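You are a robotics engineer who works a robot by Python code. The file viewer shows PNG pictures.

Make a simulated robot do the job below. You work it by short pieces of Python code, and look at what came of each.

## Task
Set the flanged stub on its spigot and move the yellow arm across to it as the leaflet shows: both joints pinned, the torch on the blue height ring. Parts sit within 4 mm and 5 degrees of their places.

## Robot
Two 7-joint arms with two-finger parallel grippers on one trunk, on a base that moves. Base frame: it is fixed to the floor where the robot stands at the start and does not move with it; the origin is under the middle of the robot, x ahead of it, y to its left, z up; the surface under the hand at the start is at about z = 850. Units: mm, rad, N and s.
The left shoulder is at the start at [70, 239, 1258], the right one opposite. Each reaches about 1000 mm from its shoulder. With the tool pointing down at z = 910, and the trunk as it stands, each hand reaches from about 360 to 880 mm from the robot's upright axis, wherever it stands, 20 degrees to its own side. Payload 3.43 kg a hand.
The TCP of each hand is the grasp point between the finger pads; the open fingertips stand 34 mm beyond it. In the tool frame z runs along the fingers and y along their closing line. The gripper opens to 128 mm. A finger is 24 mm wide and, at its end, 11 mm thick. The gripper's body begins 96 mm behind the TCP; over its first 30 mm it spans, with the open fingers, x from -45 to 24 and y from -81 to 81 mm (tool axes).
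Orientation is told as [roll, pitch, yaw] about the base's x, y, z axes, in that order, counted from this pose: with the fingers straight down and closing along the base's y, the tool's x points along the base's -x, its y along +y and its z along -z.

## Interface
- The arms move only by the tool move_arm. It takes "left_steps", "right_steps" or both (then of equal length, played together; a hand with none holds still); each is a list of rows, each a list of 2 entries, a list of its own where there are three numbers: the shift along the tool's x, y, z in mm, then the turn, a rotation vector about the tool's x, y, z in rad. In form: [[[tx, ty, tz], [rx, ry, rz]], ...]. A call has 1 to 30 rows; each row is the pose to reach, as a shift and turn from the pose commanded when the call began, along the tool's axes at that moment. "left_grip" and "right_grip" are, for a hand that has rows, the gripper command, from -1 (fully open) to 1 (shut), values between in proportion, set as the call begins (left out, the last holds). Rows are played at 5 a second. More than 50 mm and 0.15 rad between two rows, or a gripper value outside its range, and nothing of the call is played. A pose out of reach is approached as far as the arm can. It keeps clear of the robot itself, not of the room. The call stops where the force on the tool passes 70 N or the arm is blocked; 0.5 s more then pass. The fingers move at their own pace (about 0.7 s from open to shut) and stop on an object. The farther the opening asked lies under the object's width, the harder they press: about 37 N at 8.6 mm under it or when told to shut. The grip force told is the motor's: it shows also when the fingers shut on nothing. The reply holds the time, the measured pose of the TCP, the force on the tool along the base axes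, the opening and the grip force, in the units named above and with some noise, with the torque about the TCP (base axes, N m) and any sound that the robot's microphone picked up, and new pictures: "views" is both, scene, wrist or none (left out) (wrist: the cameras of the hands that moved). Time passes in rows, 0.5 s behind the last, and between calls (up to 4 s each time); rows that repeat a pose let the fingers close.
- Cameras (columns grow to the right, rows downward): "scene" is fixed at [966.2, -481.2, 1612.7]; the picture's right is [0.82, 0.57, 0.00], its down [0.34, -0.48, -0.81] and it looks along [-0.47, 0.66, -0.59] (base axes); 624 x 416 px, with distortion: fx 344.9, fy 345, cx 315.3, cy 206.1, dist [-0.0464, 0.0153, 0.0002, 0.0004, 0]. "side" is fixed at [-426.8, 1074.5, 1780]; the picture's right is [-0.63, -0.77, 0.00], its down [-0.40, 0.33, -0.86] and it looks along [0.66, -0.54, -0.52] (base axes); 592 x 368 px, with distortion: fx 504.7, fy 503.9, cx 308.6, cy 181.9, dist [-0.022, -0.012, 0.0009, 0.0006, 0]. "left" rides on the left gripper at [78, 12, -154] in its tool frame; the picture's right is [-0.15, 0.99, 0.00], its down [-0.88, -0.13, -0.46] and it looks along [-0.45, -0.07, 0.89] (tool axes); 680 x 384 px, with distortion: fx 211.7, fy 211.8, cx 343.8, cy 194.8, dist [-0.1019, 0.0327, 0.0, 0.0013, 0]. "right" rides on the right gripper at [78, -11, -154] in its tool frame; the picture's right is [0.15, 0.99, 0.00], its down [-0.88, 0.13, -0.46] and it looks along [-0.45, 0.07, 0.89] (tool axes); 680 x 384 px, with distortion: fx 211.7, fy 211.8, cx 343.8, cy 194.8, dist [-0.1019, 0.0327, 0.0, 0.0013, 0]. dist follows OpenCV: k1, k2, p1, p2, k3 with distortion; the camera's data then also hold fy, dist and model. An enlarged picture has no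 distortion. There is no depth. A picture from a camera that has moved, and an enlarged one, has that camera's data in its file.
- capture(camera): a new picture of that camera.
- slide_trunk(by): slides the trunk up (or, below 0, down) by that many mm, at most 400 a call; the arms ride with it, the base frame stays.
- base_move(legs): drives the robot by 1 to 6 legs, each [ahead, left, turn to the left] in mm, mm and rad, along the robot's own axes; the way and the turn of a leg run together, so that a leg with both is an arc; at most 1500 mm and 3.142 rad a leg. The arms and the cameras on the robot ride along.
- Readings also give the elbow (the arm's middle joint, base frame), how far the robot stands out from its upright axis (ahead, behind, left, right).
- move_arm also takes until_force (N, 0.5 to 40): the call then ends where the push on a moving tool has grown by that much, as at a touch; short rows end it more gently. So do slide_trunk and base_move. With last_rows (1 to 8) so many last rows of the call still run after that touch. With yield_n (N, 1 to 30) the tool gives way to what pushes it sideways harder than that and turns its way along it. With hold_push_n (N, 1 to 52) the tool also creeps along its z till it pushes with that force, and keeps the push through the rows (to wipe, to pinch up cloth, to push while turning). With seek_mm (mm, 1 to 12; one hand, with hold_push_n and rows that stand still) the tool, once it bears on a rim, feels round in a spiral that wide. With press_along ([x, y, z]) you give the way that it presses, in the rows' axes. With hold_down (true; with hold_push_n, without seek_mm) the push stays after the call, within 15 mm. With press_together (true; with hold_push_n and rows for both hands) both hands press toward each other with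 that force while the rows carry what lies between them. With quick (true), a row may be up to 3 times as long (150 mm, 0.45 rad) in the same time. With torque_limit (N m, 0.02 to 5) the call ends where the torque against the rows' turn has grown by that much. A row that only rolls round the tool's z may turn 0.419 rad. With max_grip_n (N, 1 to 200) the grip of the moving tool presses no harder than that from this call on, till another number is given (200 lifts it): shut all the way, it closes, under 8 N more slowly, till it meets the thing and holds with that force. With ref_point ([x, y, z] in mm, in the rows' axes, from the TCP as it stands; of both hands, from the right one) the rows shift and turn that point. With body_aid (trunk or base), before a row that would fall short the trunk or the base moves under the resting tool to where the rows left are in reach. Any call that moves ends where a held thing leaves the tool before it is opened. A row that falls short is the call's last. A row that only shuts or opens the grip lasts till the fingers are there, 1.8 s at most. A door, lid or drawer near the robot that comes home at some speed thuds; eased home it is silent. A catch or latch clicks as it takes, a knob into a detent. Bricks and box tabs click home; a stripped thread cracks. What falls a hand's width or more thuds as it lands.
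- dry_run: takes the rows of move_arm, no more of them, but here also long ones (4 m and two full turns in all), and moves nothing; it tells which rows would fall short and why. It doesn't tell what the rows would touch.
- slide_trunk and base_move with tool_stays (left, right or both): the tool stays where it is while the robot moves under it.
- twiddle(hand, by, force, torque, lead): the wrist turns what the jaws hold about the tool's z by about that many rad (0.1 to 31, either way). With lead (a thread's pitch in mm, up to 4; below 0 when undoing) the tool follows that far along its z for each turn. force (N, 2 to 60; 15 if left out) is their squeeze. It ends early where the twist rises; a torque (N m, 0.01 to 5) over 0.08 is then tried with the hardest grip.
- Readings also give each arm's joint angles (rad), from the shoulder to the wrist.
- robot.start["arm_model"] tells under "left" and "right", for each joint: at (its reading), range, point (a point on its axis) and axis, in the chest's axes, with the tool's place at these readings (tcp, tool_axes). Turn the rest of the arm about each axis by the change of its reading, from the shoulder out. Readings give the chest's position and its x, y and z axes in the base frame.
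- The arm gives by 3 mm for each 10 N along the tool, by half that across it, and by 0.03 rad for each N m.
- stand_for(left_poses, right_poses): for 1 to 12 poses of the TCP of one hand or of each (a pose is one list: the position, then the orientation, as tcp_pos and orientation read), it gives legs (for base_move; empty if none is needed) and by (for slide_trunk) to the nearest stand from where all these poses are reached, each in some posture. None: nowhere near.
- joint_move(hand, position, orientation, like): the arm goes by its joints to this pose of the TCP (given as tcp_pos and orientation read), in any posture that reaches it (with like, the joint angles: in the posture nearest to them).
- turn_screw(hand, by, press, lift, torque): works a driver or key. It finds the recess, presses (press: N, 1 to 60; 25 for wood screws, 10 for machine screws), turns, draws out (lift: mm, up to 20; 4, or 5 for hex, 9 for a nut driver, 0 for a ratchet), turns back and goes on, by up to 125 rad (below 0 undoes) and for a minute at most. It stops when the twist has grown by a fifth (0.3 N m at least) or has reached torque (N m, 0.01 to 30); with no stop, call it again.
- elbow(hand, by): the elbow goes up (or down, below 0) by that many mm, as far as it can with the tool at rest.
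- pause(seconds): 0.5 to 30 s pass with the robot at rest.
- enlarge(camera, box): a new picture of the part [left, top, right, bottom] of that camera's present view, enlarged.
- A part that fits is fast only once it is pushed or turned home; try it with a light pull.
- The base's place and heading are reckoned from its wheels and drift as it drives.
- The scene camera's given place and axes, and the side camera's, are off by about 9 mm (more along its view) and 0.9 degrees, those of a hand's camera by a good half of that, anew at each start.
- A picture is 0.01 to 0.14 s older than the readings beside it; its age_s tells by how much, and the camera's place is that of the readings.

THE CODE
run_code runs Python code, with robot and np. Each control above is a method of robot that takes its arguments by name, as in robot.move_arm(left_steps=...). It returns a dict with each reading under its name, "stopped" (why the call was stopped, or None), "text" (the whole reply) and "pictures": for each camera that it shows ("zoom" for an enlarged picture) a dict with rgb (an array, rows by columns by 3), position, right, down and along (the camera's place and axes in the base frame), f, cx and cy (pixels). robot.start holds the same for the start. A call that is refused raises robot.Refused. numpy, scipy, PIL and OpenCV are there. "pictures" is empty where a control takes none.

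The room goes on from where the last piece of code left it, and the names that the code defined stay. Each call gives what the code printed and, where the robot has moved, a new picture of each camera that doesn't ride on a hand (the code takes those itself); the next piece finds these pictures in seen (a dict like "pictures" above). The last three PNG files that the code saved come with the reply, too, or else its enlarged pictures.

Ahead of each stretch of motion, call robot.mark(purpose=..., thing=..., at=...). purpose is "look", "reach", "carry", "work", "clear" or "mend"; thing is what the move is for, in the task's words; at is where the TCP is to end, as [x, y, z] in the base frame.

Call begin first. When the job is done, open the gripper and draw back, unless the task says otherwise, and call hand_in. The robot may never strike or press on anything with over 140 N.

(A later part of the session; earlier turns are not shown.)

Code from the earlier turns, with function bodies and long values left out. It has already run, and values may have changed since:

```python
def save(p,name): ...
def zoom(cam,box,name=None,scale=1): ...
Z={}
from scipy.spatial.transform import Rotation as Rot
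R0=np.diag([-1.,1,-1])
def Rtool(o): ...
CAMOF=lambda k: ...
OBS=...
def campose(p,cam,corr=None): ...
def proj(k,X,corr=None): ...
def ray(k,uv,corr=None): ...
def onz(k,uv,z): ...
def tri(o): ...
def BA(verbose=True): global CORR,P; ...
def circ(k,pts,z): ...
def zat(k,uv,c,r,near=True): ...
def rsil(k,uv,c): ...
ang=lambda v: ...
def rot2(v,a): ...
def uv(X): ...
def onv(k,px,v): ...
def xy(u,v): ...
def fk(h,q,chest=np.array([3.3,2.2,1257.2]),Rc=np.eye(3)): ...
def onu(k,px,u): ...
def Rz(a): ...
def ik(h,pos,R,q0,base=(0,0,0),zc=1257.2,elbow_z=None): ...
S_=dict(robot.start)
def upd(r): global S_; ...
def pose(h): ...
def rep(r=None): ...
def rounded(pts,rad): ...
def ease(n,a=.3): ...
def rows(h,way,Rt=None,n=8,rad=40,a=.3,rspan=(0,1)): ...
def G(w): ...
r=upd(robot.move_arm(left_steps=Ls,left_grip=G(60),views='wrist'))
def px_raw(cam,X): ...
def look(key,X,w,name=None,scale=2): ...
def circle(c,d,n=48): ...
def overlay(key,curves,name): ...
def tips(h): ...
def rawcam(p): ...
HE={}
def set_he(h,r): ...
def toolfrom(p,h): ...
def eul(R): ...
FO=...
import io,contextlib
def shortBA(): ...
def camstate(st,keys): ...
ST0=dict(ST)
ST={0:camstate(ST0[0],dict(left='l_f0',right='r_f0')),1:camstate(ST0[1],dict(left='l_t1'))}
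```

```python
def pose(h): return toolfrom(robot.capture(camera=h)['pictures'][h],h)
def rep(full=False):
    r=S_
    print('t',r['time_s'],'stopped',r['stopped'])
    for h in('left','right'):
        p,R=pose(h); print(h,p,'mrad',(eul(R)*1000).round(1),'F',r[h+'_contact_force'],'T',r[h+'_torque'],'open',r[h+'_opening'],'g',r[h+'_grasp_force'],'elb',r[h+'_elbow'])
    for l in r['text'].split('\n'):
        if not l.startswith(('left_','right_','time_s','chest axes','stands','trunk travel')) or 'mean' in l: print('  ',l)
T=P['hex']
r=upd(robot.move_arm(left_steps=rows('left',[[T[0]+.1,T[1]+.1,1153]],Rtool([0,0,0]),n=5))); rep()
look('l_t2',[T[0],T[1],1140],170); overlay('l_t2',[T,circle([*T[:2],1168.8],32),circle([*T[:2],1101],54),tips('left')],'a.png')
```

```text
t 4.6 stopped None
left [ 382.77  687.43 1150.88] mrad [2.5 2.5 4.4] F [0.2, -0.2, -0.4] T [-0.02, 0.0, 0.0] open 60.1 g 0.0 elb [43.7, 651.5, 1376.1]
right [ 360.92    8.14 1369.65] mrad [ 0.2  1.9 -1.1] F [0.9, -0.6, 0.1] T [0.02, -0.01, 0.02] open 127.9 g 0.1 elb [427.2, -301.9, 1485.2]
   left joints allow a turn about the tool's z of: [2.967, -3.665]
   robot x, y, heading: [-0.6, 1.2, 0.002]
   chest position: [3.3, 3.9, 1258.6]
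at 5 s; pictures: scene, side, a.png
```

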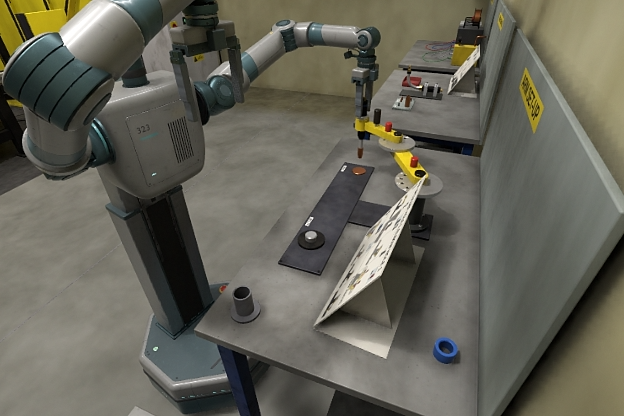

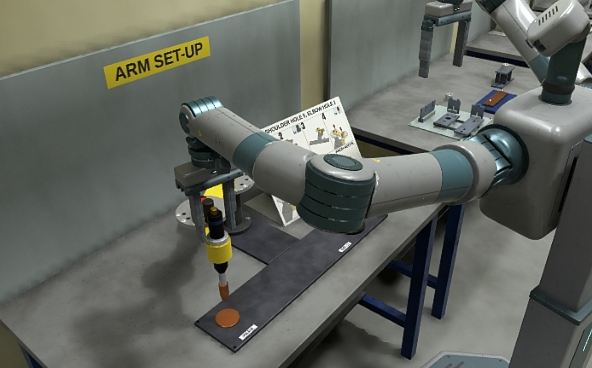

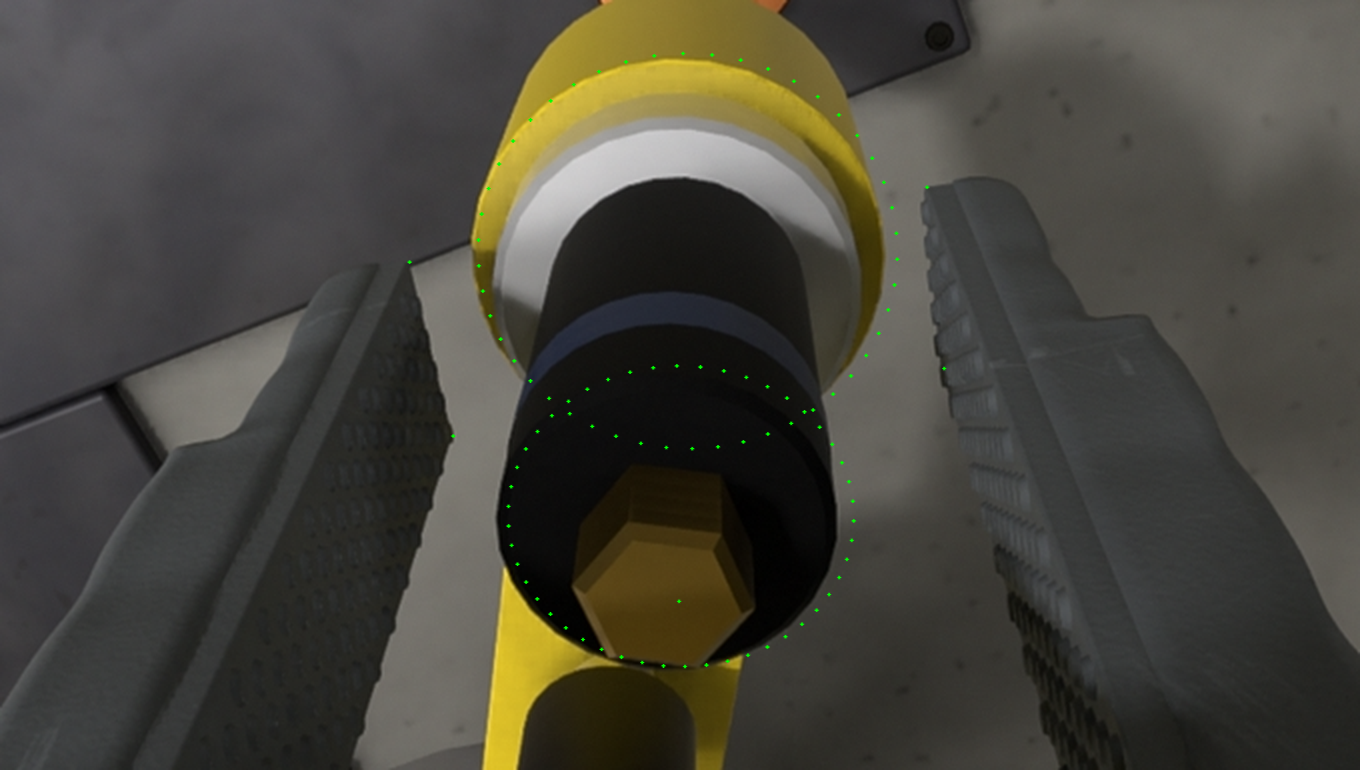

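```python
r=upd(robot.pause(seconds=0.5)); rep(); print(r['left_tcp_pos'])
look('l_t2',[T[0],T[1],1140],170); overlay('l_t2',[T,circle([*T[:2],1168.8],32),circle([*T[:2],1101],54),tips('left'),P['s_pf']],'a.png')
```

```text
t 5.1 stopped None
left [ 382.95  687.49 1150.72] mrad [2.3 3.2 4.4] F [0.4, -0.3, 0.2] T [-0.02, 0.0, 0.01] open 60.1 g 0.0 elb [43.5, 653.1, 1374.5]
right [ 361.1     8.22 1369.54] mrad [-0.  2. -1.] F [-0.1, 0.0, -0.5] T [0.03, 0.01, -0.02] open 127.9 g 0.0 elb [427.2, -301.9, 1485.2]
   left_mean force: [-0.16, -0.03, 0.2]
   right_mean force: [-0.08, 0.01, 0.03]
   robot x, y, heading: [-0.6, 1.2, 0.002]
   chest position: [3.4, 4.0, 1258.6]
[382.3, 688.9, 1153.1]
at 5 s; pictures: scene, side, a.png
```

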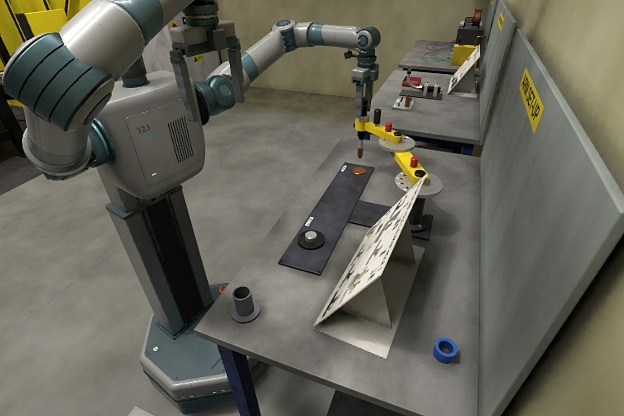

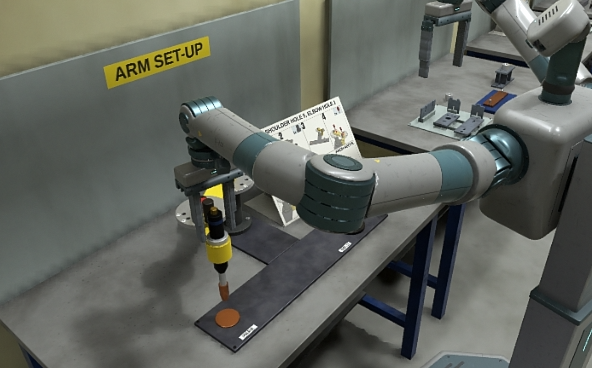

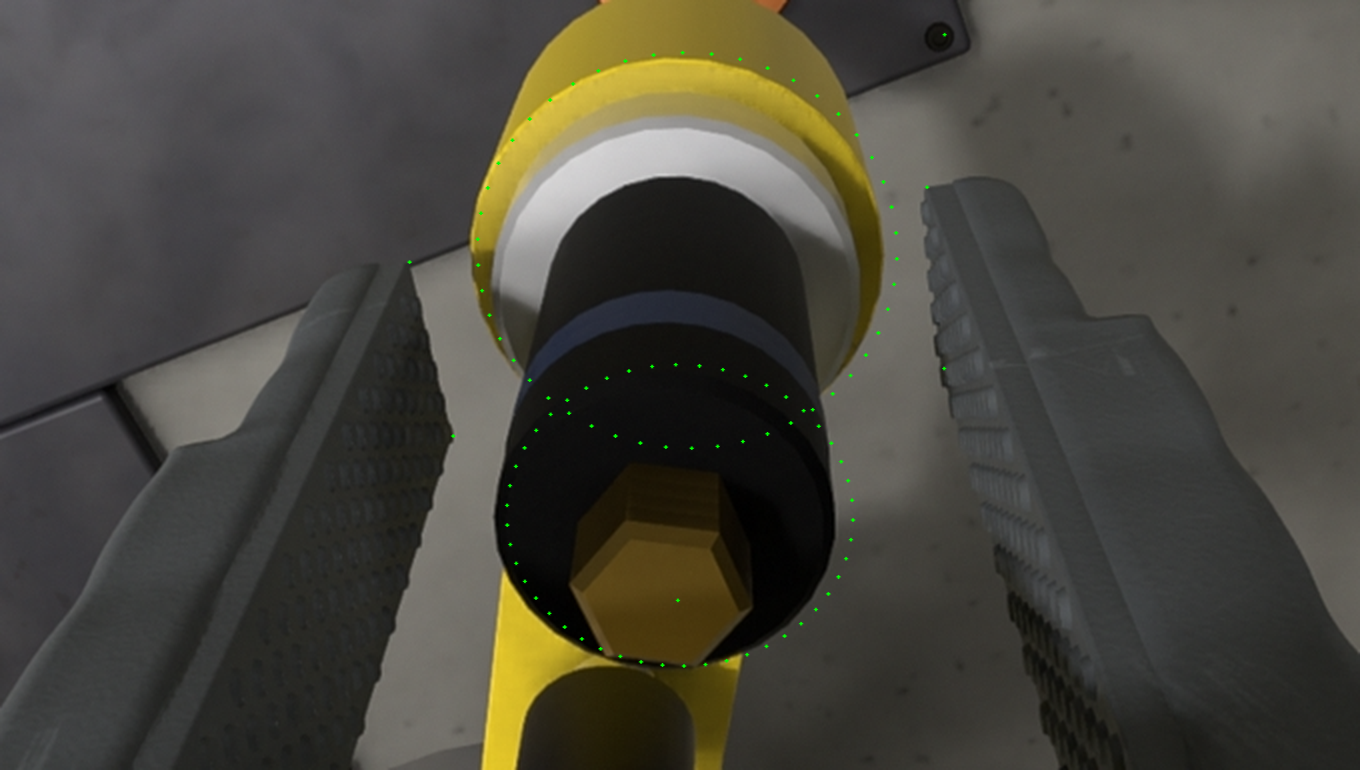

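```python
def rel(h,d,n=1,a=.3,rv=None):
    _,R=pose(h); rv=np.zeros(3) if rv is None else np.asarray(rv,float)
    return [[[float(x) for x in R.T@np.asarray(d,float)*s],[float(x) for x in R.T@rv*s]] for s in ease(n,a)]
r=upd(robot.move_arm(left_steps=rel('left',[-.8,-.7,0],n=4,rv=[-.002,-.003,0]),left_grip=1)); rep()
assert 26<r['left_opening']<34
look('l_t3',[T[0],T[1],1140],170); overlay('l_t3',[T,circle([*T[:2],1168.8],32),circle([*T[:2],1101],54),tips('left'),P['s_pf']],'a.png')
torch_grasp=pose('left')
robot.mark(purpose='carry',thing='torch',at=[382,688,1385])
r=upd(robot.move_arm(left_steps=rel('left',[0,0,234],n=13,a=.45))); rep()
look('sc_t4',[382,688,1270],170,'b.png')
look('sd_t4',[382,688,1110],100,'c.png')
```

```text
t 6.3 stopped None
left [ 382.93  687.41 1150.56] mrad [2.5 4.  4.3] F [1.0, -0.1, 0.3] T [-0.07, -0.13, 0.0] open 31.3 g 36.6 elb [43.5, 653.1, 1374.5]
right [ 361.12    8.13 1369.55] mrad [ 0.1  1.9 -1.1] F [-1.2, 0.4, -1.0] T [-0.03, -0.01, 0.04] open 127.9 g 0.1 elb [427.2, -301.9, 1485.2]
   left joints allow a turn about the tool's z of: [2.967, -3.665]
   robot x, y, heading: [-0.6, 1.2, 0.002]
   chest position: [3.5, 3.8, 1258.7]
t 9.5 stopped None
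left [ 381.24  689.93 1385.68] mrad [0.6 2.8 5.7] F [0.1, 0.6, -4.1] T [-0.01, -0.01, -0.05] open 31.3 g 37.3 elb [74.7, 580.6, 1517.6]
right [ 361.59    8.29 1369.23] mrad [-0.2  2.1 -1. ] F [0.6, -0.4, 0.1] T [0.01, -0.01, 0.06] open 127.9 g 0.0 elb [427.2, -301.9, 1485.2]
   left joints allow a turn about the tool's z of: [2.793, -3.491]
   robot x, y, heading: [-0.6, 1.2, 0.002]
   chest position: [3.0, 3.9, 1256.7]
at 10 s; pictures: scene, side, a.png, b.png, c.png
```

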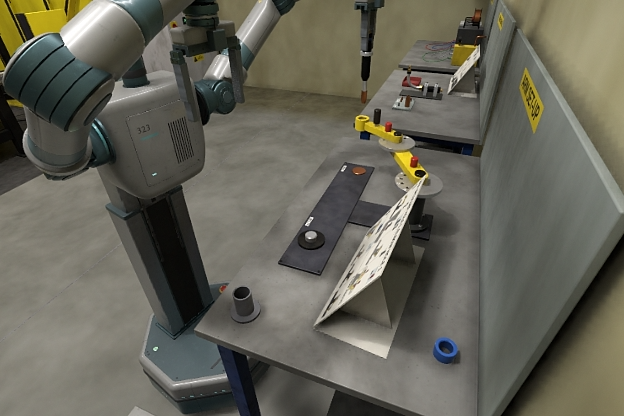

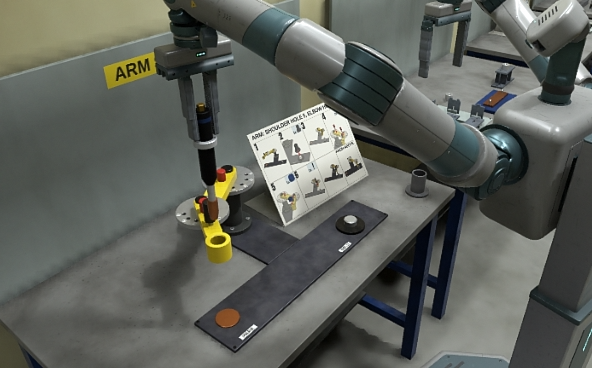

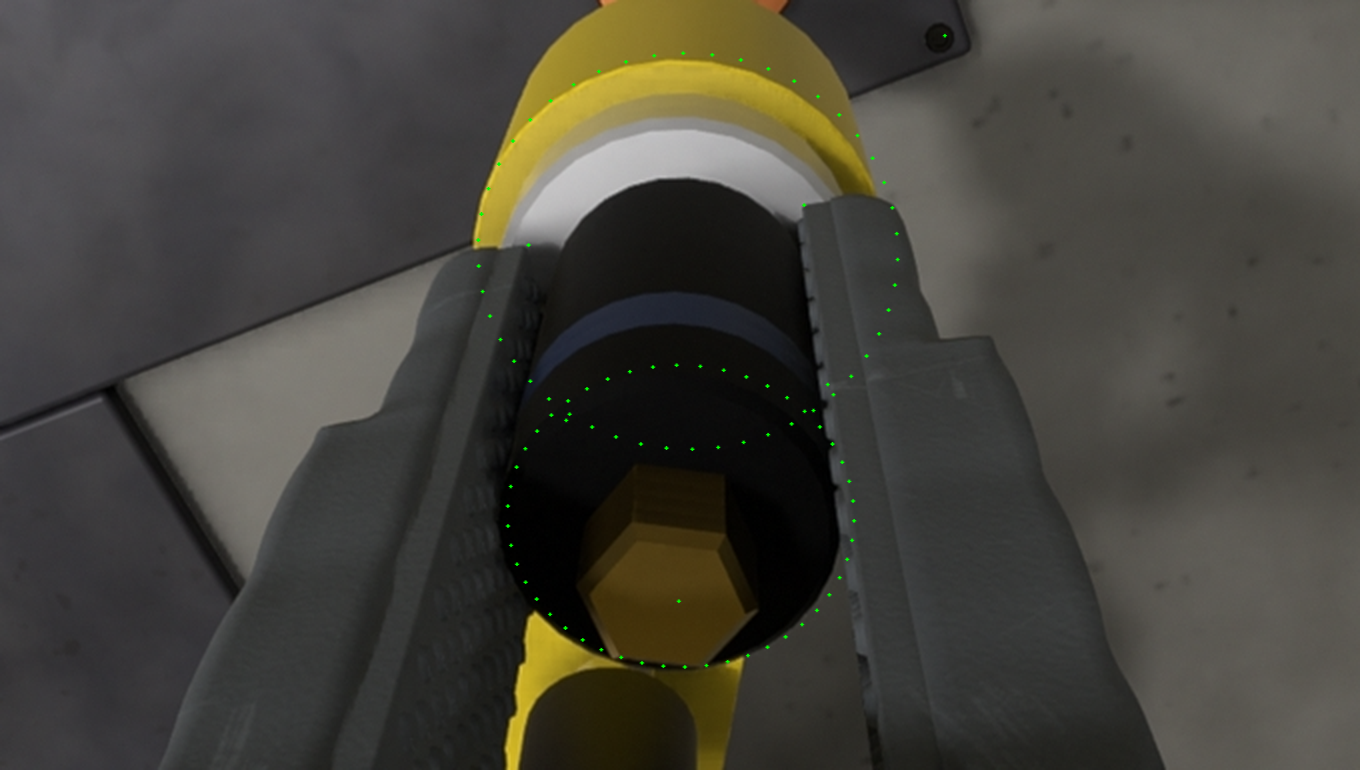

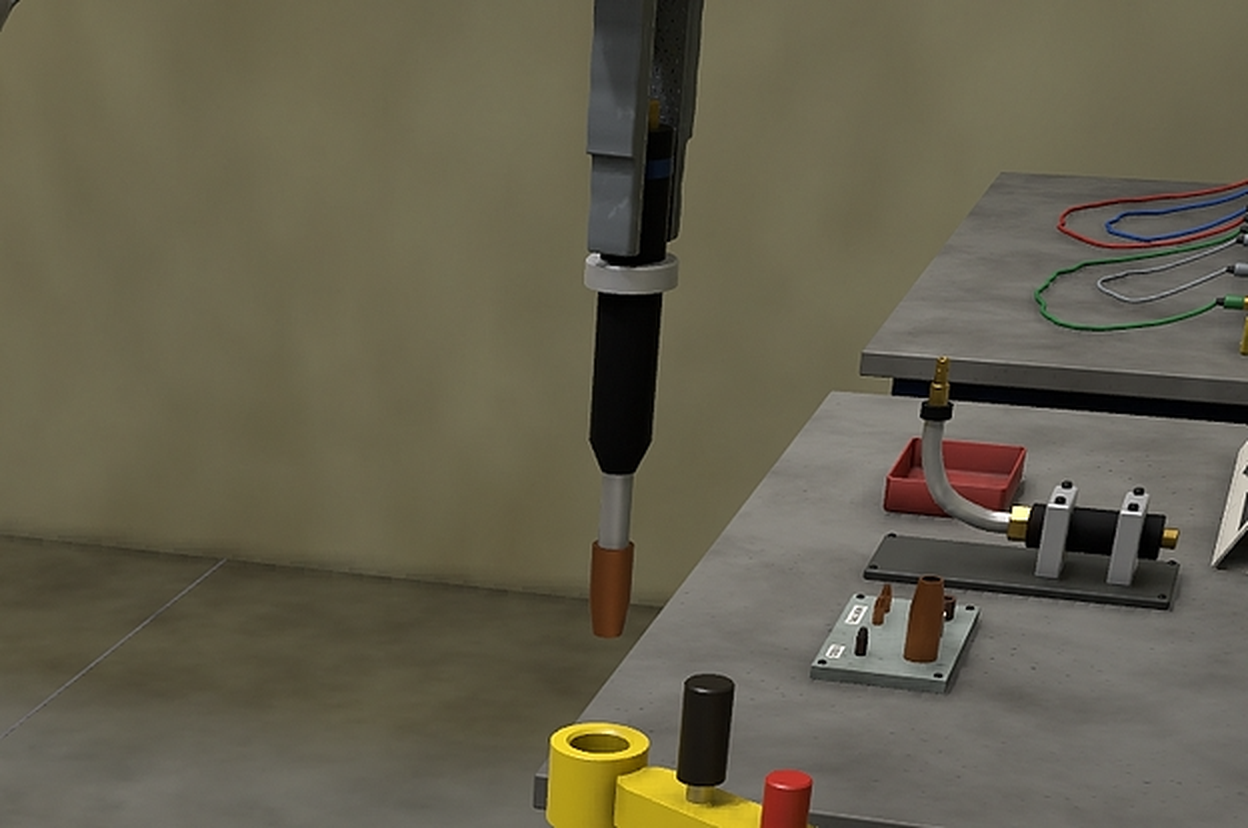

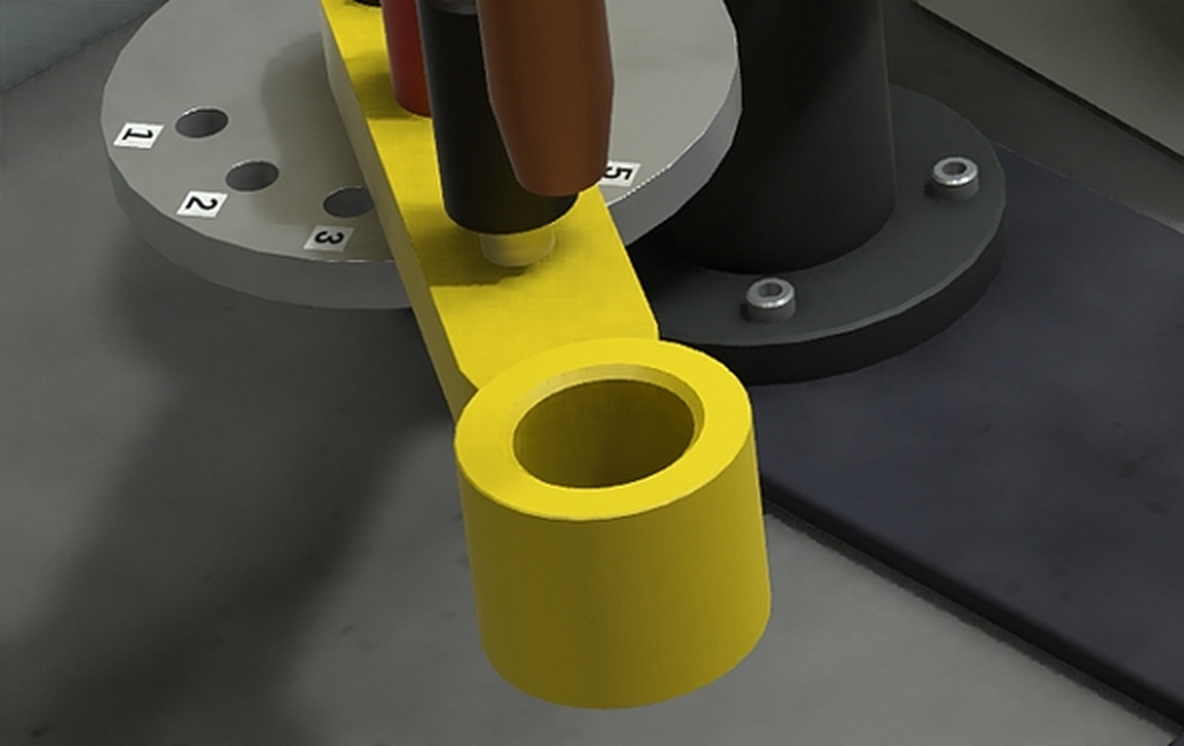

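```python
St=P['stub']+np.array([.3,0,0])
robot.mark(purpose='reach',thing='flanged stub',at=[float(St[0]),float(St[1]),912])
Rs=rows('right',[[St[0],St[1],1080],[St[0],St[1],912]],Rtool([0,0,0]),n=16,rad=100)
print(max(np.linalg.norm(np.diff([x[0] for x in Rs],axis=0),axis=1)))
r=upd(robot.move_arm(right_steps=Rs,right_grip=G(80))); rep(); print(r['right_tcp_pos'])
look('r_s1',[St[0],St[1],890],200); overlay('r_s1',[circle(St,48),circle([*St[:2],856.7],80),tips('right')],'a.png')
look('sc_s1',[St[0],St[1],890],104); overlay('sc_s1',[circle(St,48),circle([*St[:2],856.7],80),tips('right')],'b.png')
```

```text
44.7486530747016
t 14.1 stopped None
left [ 382.08  689.87 1384.55] mrad [-0.1  0.6  6.2] F [-0.4, 0.2, -5.2] T [0.01, 0.03, 0.03] open 31.3 g 36.9 elb [74.9, 579.4, 1521.1]
right [ 482.96 -120.48  910.55] mrad [-2.7  1.5  0.3] F [-0.2, 0.3, -0.1] T [0.02, -0.02, -0.01] open 79.8 g 0.2 elb [436.5, -452.7, 1193.0]
   right joints allow a turn about the tool's z of: [4.712, -1.396]
   robot x, y, heading: [-0.6, 1.2, 0.002]
   chest position: [4.3, 3.3, 1256.9]
[482.9, -119.3, 911.7]
at 14 s; pictures: scene, side, a.png, b.png
```

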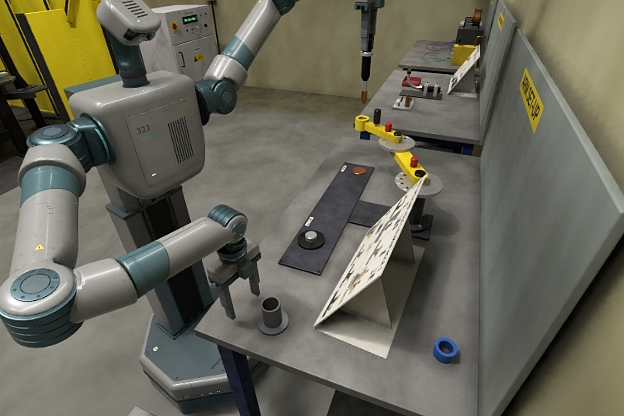

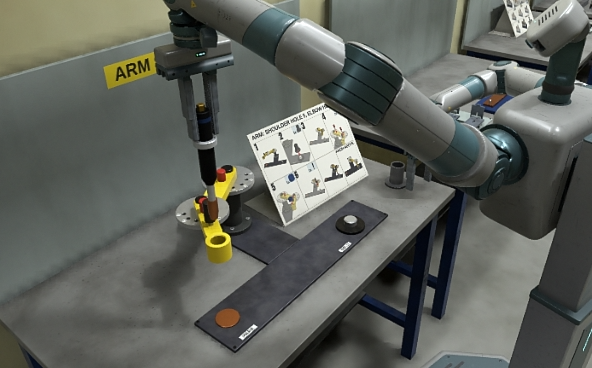

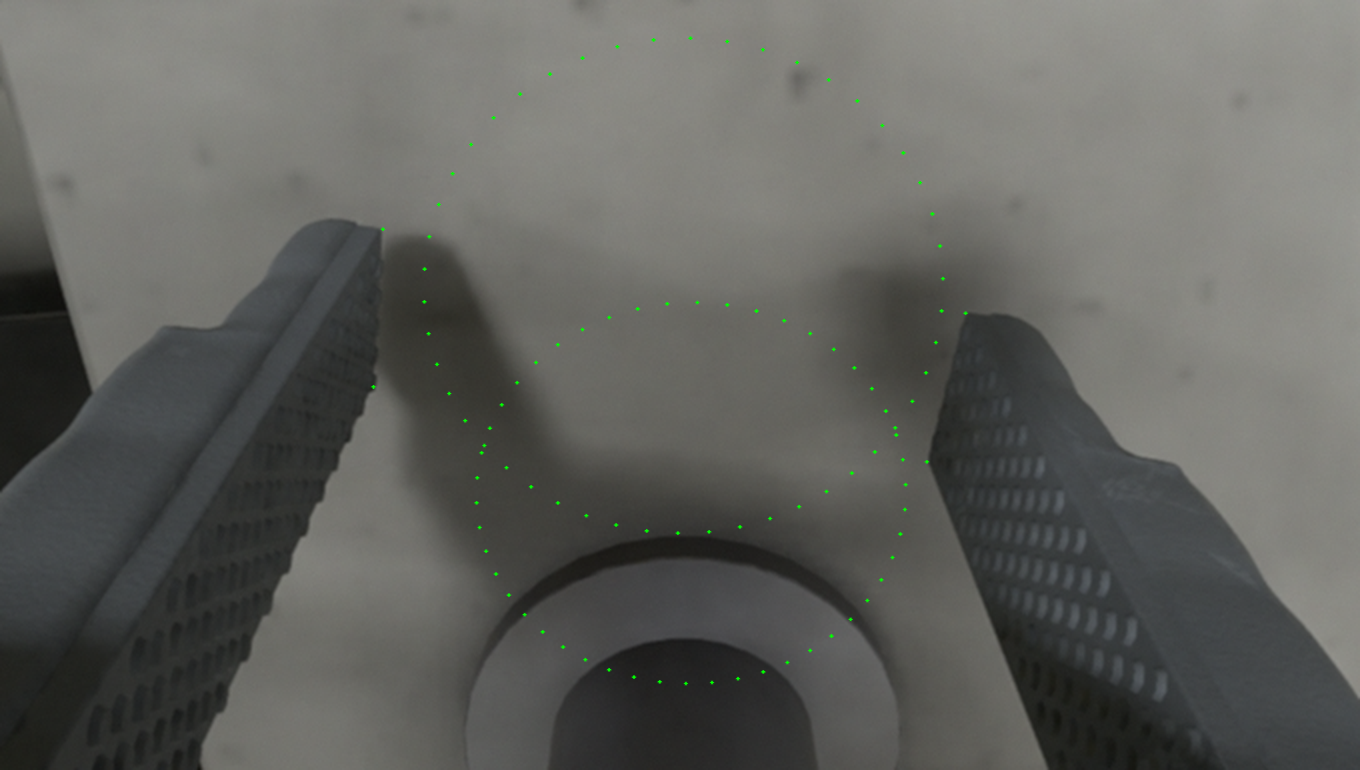

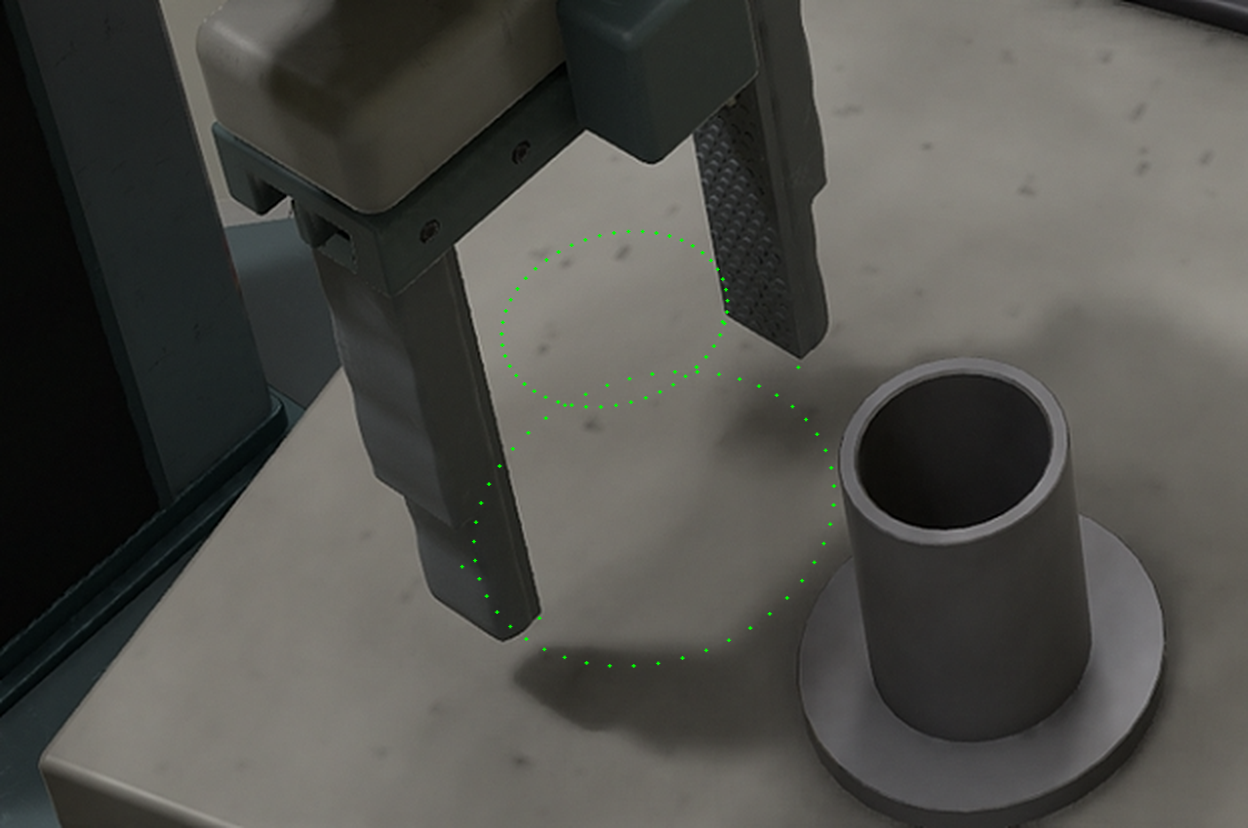

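```python
print(r['text'][-600:])
c,d,e=circ('sc_s1',[(839,458),(1069,440),(965,357),(945,545),(875,390),(1035,510)],P['stub'][2]); print(c,d,e)
St=np.array([*c,P['stub'][2]]); print(uv(St))
look('sd_s2',[St[0],St[1],890],140); overlay('sd_s2',[circle(St,48),circle([*St[:2],856.7],80),tips('right'),P['spig'],P['s_wn'],P['s_wf'],P['lfBR']],'a.png')
look('r_s2',[St[0]-30,St[1],890],260); overlay('r_s2',[circle(St,48),circle([*St[:2],856.7],80),tips('right'),P['s_wn'],P['s_wf'],P['lfBR']],'b.png')
c,d,e=circ('sc_ring',[(478,350),(742,410),(575,266),(645,497),(530,452),(690,318)],878.8); Rg=np.array([*c,878.8]); print('ring',Rg,d)
look('sc_r2',Rg,104); overlay('sc_r2',[circle(Rg,50),circle([*Rg[:2],848.8],50)],'c.png')
```

```text
_pos: [482.9, -119.3, 911.7]
right_orientation: [0.001, -0.001, 0.001]
right_contact_force: [-0.2, 0.3, -0.1]
right_torque: [0.02, -0.02, -0.01]
right_opening: 79.8
right_grasp_force: 0.2
right_joint angles: [1.408, 0.595, -1.691, 2.115, -1.799, 1.461, -1.602]
right_elbow: [436.5, -452.7, 1193.0]
right joints allow a turn about the tool's z of: [4.712, -1.396]
trunk travel left (down, up): [-738.0, 202.0]
robot x, y, heading: [-0.6, 1.2, 0.002]
stands out: [540.0, 299.0, 756.0, 522.0]
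chest position: [4.3, 3.3, 1256.9]
chest axes: [[1.0, 0.0, -0.0033], [0.0, 1.0, -0.002], [0.0033, 0.002, 1.0]]
[ 566.47 -103.33] 47.9 0.08
[ 527.38 -231.15  923.13]
ring [960.05  54.66 878.8 ] 50.12
at 14 s; pictures: a.png, b.png, c.png
```

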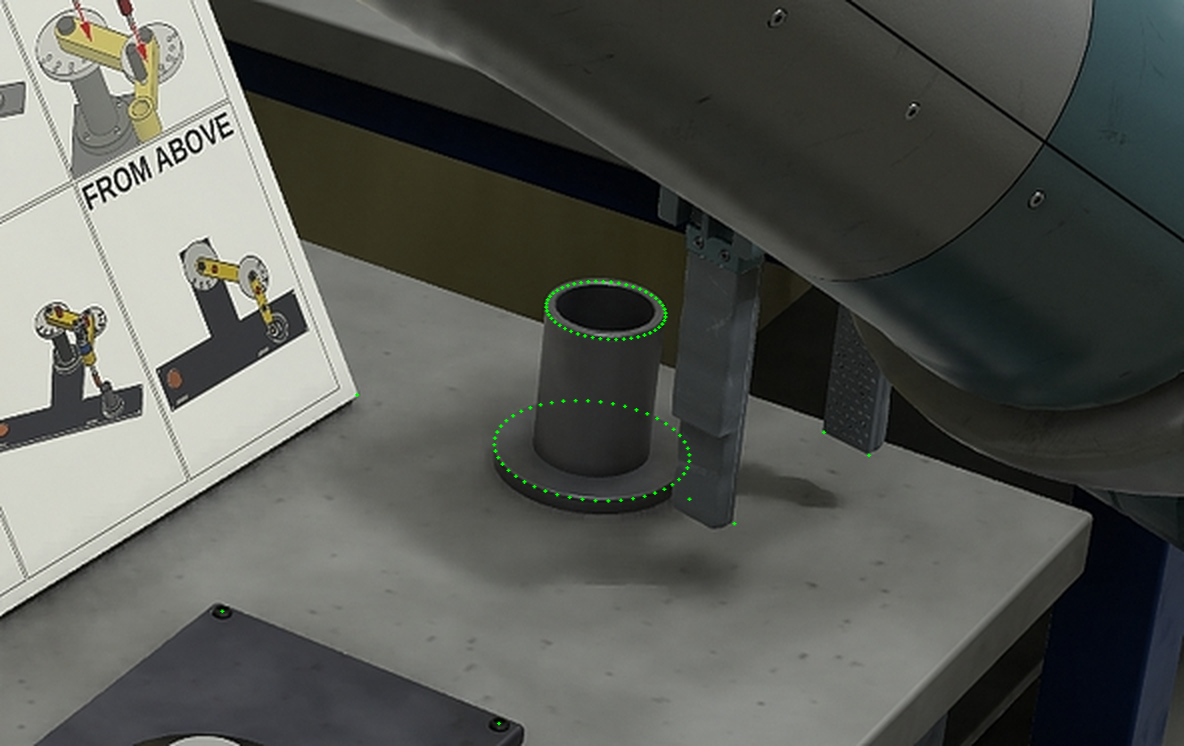

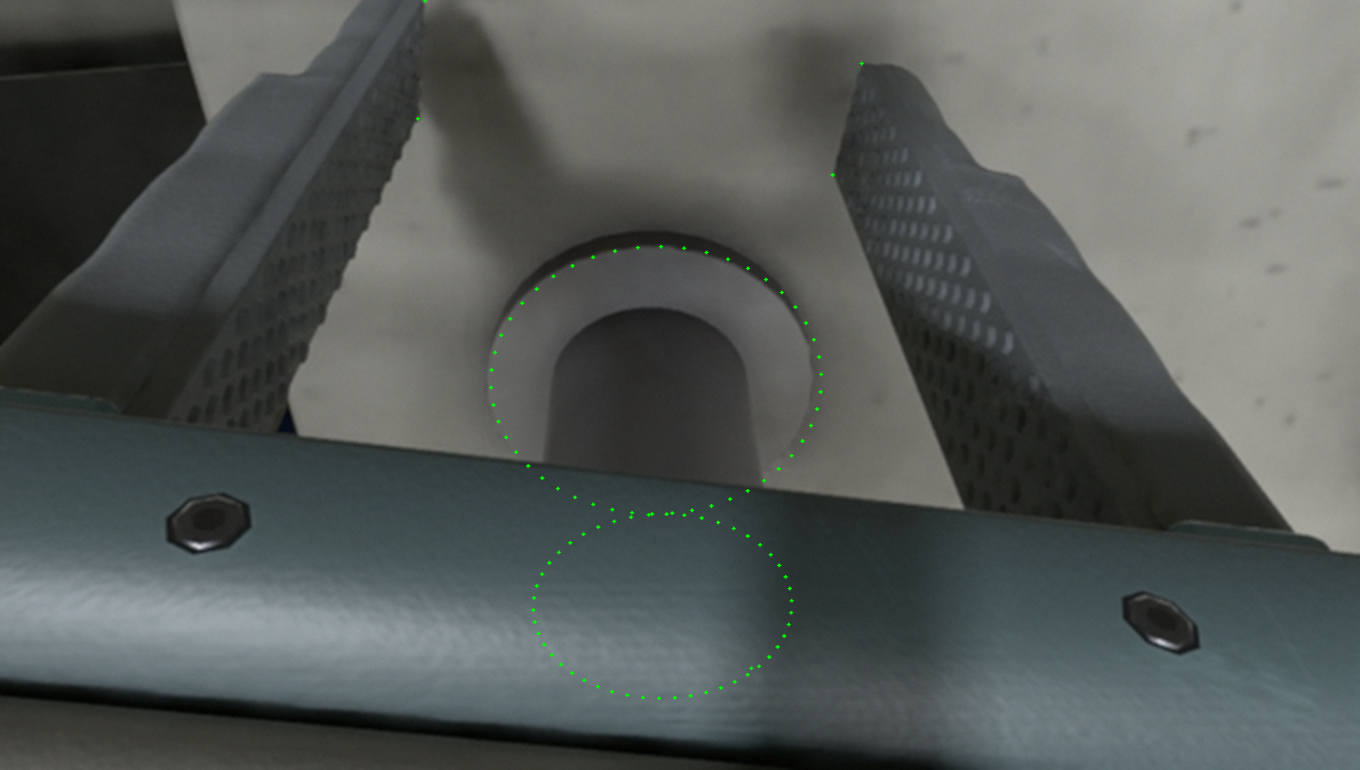

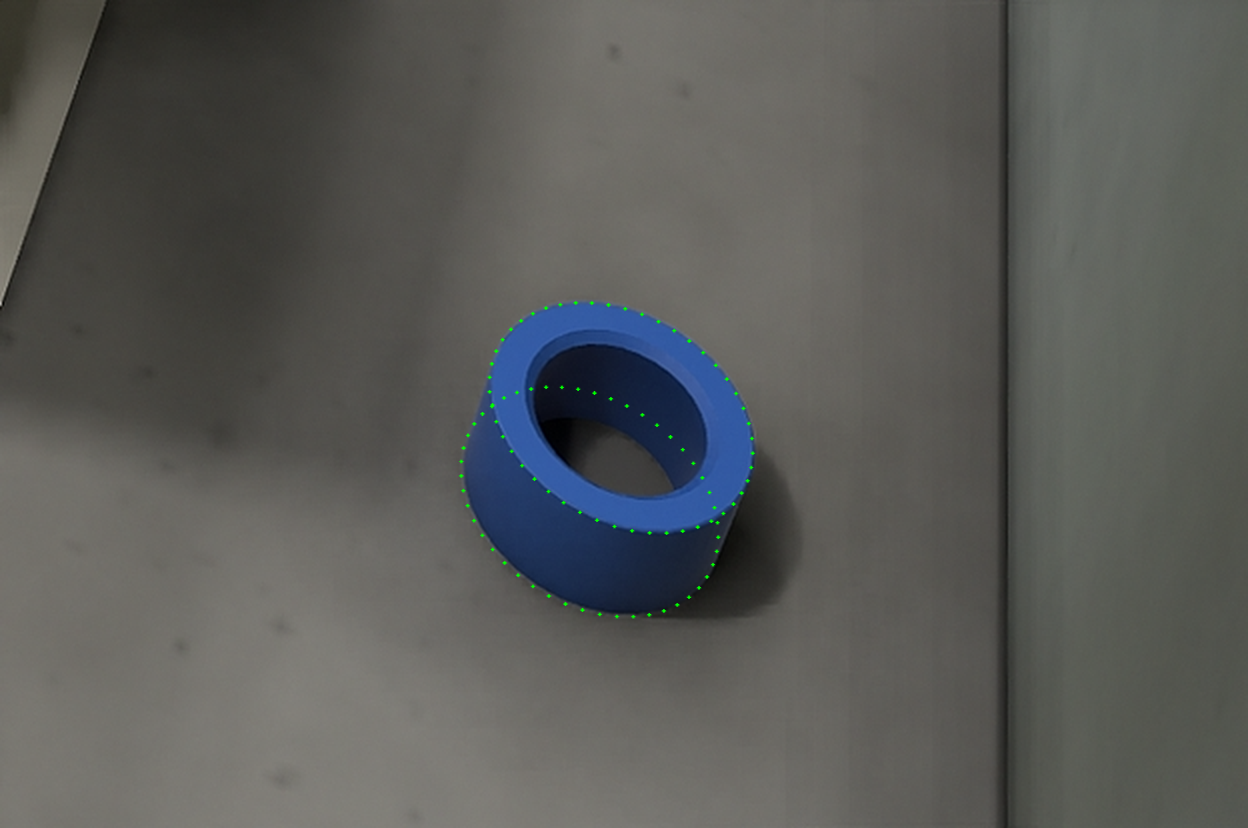

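```python
robot.mark(purpose='reach',thing='flanged stub',at=[566.5,-104.5,911])
r=upd(robot.move_arm(right_steps=rows('right',[[530,-107,911],[566.5,-104.6,911]],Rtool([0,0,0]),n=5,rad=30))); rep(); print(r['right_tcp_pos'])
look('r_s3',[St[0],St[1],890],200); overlay('r_s3',[circle(St,48),circle([*St[:2],856.7],80),tips('right')],'a.png')
look('sc_s3',[St[0],St[1],890],104); overlay('sc_s3',[circle(St,48),circle([*St[:2],856.7],80),tips('right')],'b.png')
```

```text
t 15.6 stopped None
left [ 382.16  689.97 1384.55] mrad [-0.1  0.7  6.2] F [-0.6, -0.5, -5.4] T [0.0, 0.01, -0.04] open 31.3 g 36.8 elb [74.9, 579.4, 1521.1]
right [ 566.2  -103.17  913.87] mrad [-2.8  5.2  0.7] F [0.6, 0.4, -0.9] T [0.01, -0.02, 0.01] open 79.8 g 0.0 elb [453.1, -420.3, 1198.1]
   right joints allow a turn about the tool's z of: [4.887, -1.222]
   robot x, y, heading: [-0.6, 1.2, 0.002]
   chest position: [4.6, 3.5, 1256.9]
[565.6, -100.9, 915.8]
at 16 s; pictures: scene, side, a.png, b.png
```

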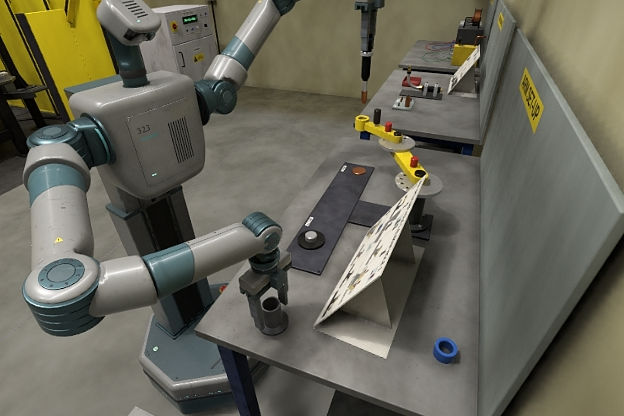

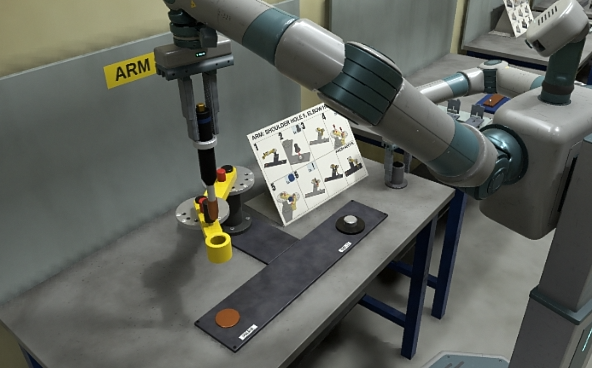

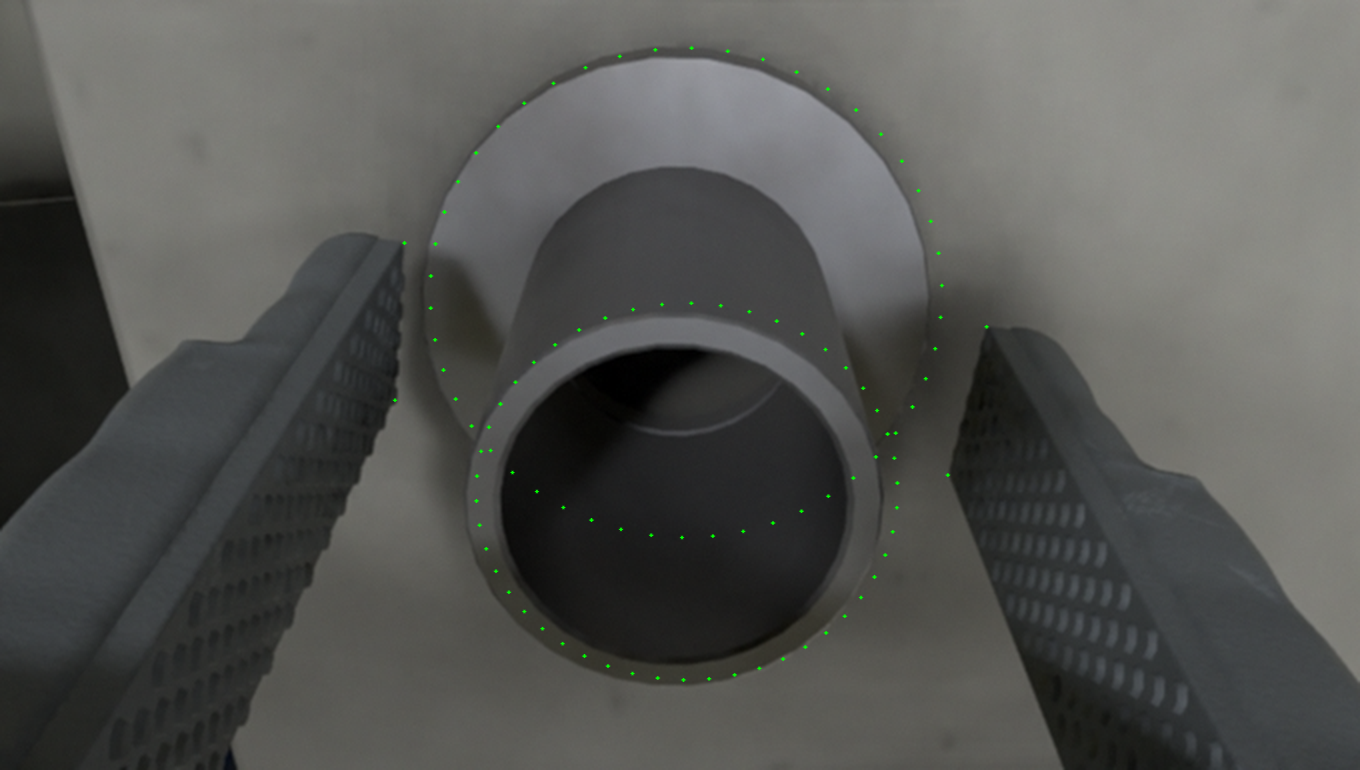

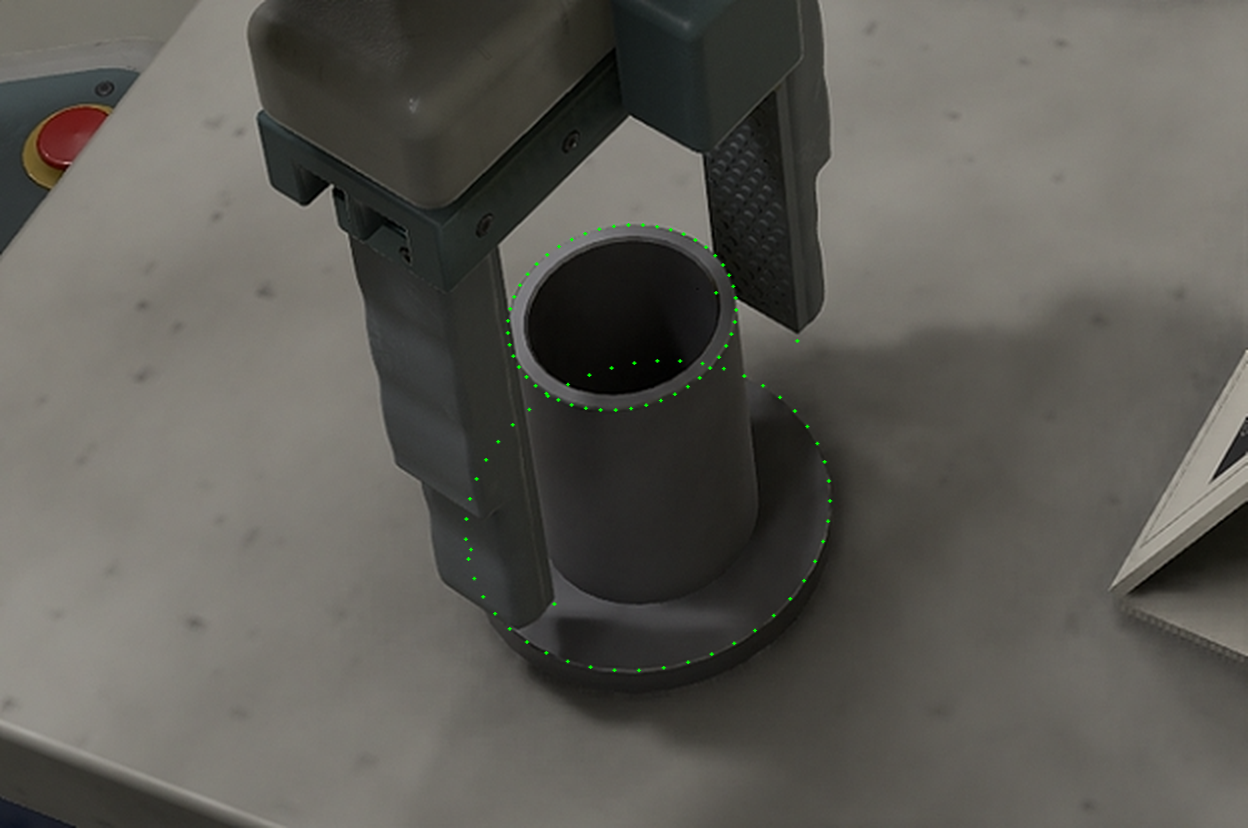

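```python
r=upd(robot.move_arm(right_steps=rel('right',[.6,-1.6,0],n=3),right_grip=1)); rep()
assert 43<r['right_opening']<50
Sp=P['spig']
robot.mark(purpose='carry',thing='flanged stub',at=[float(Sp[0]),float(Sp[1]),936])
p,R=pose('right')
r=upd(robot.move_arm(right_steps=rows('right',[p+[0,0,72],[Sp[0],Sp[1]-1.4,p[2]+72],[Sp[0],Sp[1]-1.4,p[2]+48]],None,n=14,rad=[50,40]))); rep(); print(r['right_tcp_pos'])
top=np.array([Sp[0],Sp[1],St[2]+pose('right')[0][2]-p[2]])
cur=lambda:[circle(top,48),circle(top-[0,0,66.4],80),tips('right'),circle([*Sp[:2],869.6],90),P['Dn'],P['Df'],P['s_wf'],P['s_wn']]
look('r_s4',[Sp[0],Sp[1],930],220); overlay('r_s4',cur(),'a.png')
look('sc_s4',[Sp[0],Sp[1],910],104); overlay('sc_s4',cur(),'b.png')
look('sd_s4',[Sp[0],Sp[1],915],98); overlay('sd_s4',cur(),'c.png')
```

```text
t 16.5 stopped None
left [ 381.99  690.15 1384.46] mrad [-0.4  0.5  6.5] F [-0.5, -0.5, -4.1] T [-0.01, 0.0, -0.01] open 31.3 g 36.6 elb [74.9, 579.4, 1521.1]
right [ 565.75 -102.28  914.51] mrad [ 1.9 -2.4  1.7] F [-0.9, 2.4, 1.1] T [0.24, 0.06, -0.05] open 46.4 g 37.4 elb [456.5, -423.2, 1197.8]
   right joints allow a turn about the tool's z of: [4.887, -1.222]
   robot x, y, heading: [-0.6, 1.2, 0.002]
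   chest position: [4.3, 3.7, 1256.9]
t 19.8 stopped None
left [ 382.43  689.91 1384.63] mrad [0.2 0.9 6.1] F [-1.4, 0.0, -4.9] T [-0.03, 0.01, 0.01] open 31.3 g 37.3 elb [72.2, 581.6, 1520.3]
right [474.61 198.76 960.95] mrad [-0.8  0.5  1. ] F [0.3, -0.1, -6.3] T [-0.05, 0.0, 0.02] open 46.4 g 37.2 elb [487.2, -143.8, 1218.6]
   right joints allow a turn about the tool's z of: [4.538, -1.571]
   robot x, y, heading: [-0.6, 1.2, 0.002]
   chest position: [4.2, 4.3, 1257.9]
[473.8, 201.2, 961.9]
at 20 s; pictures: scene, side, a.png, b.png, c.png
```

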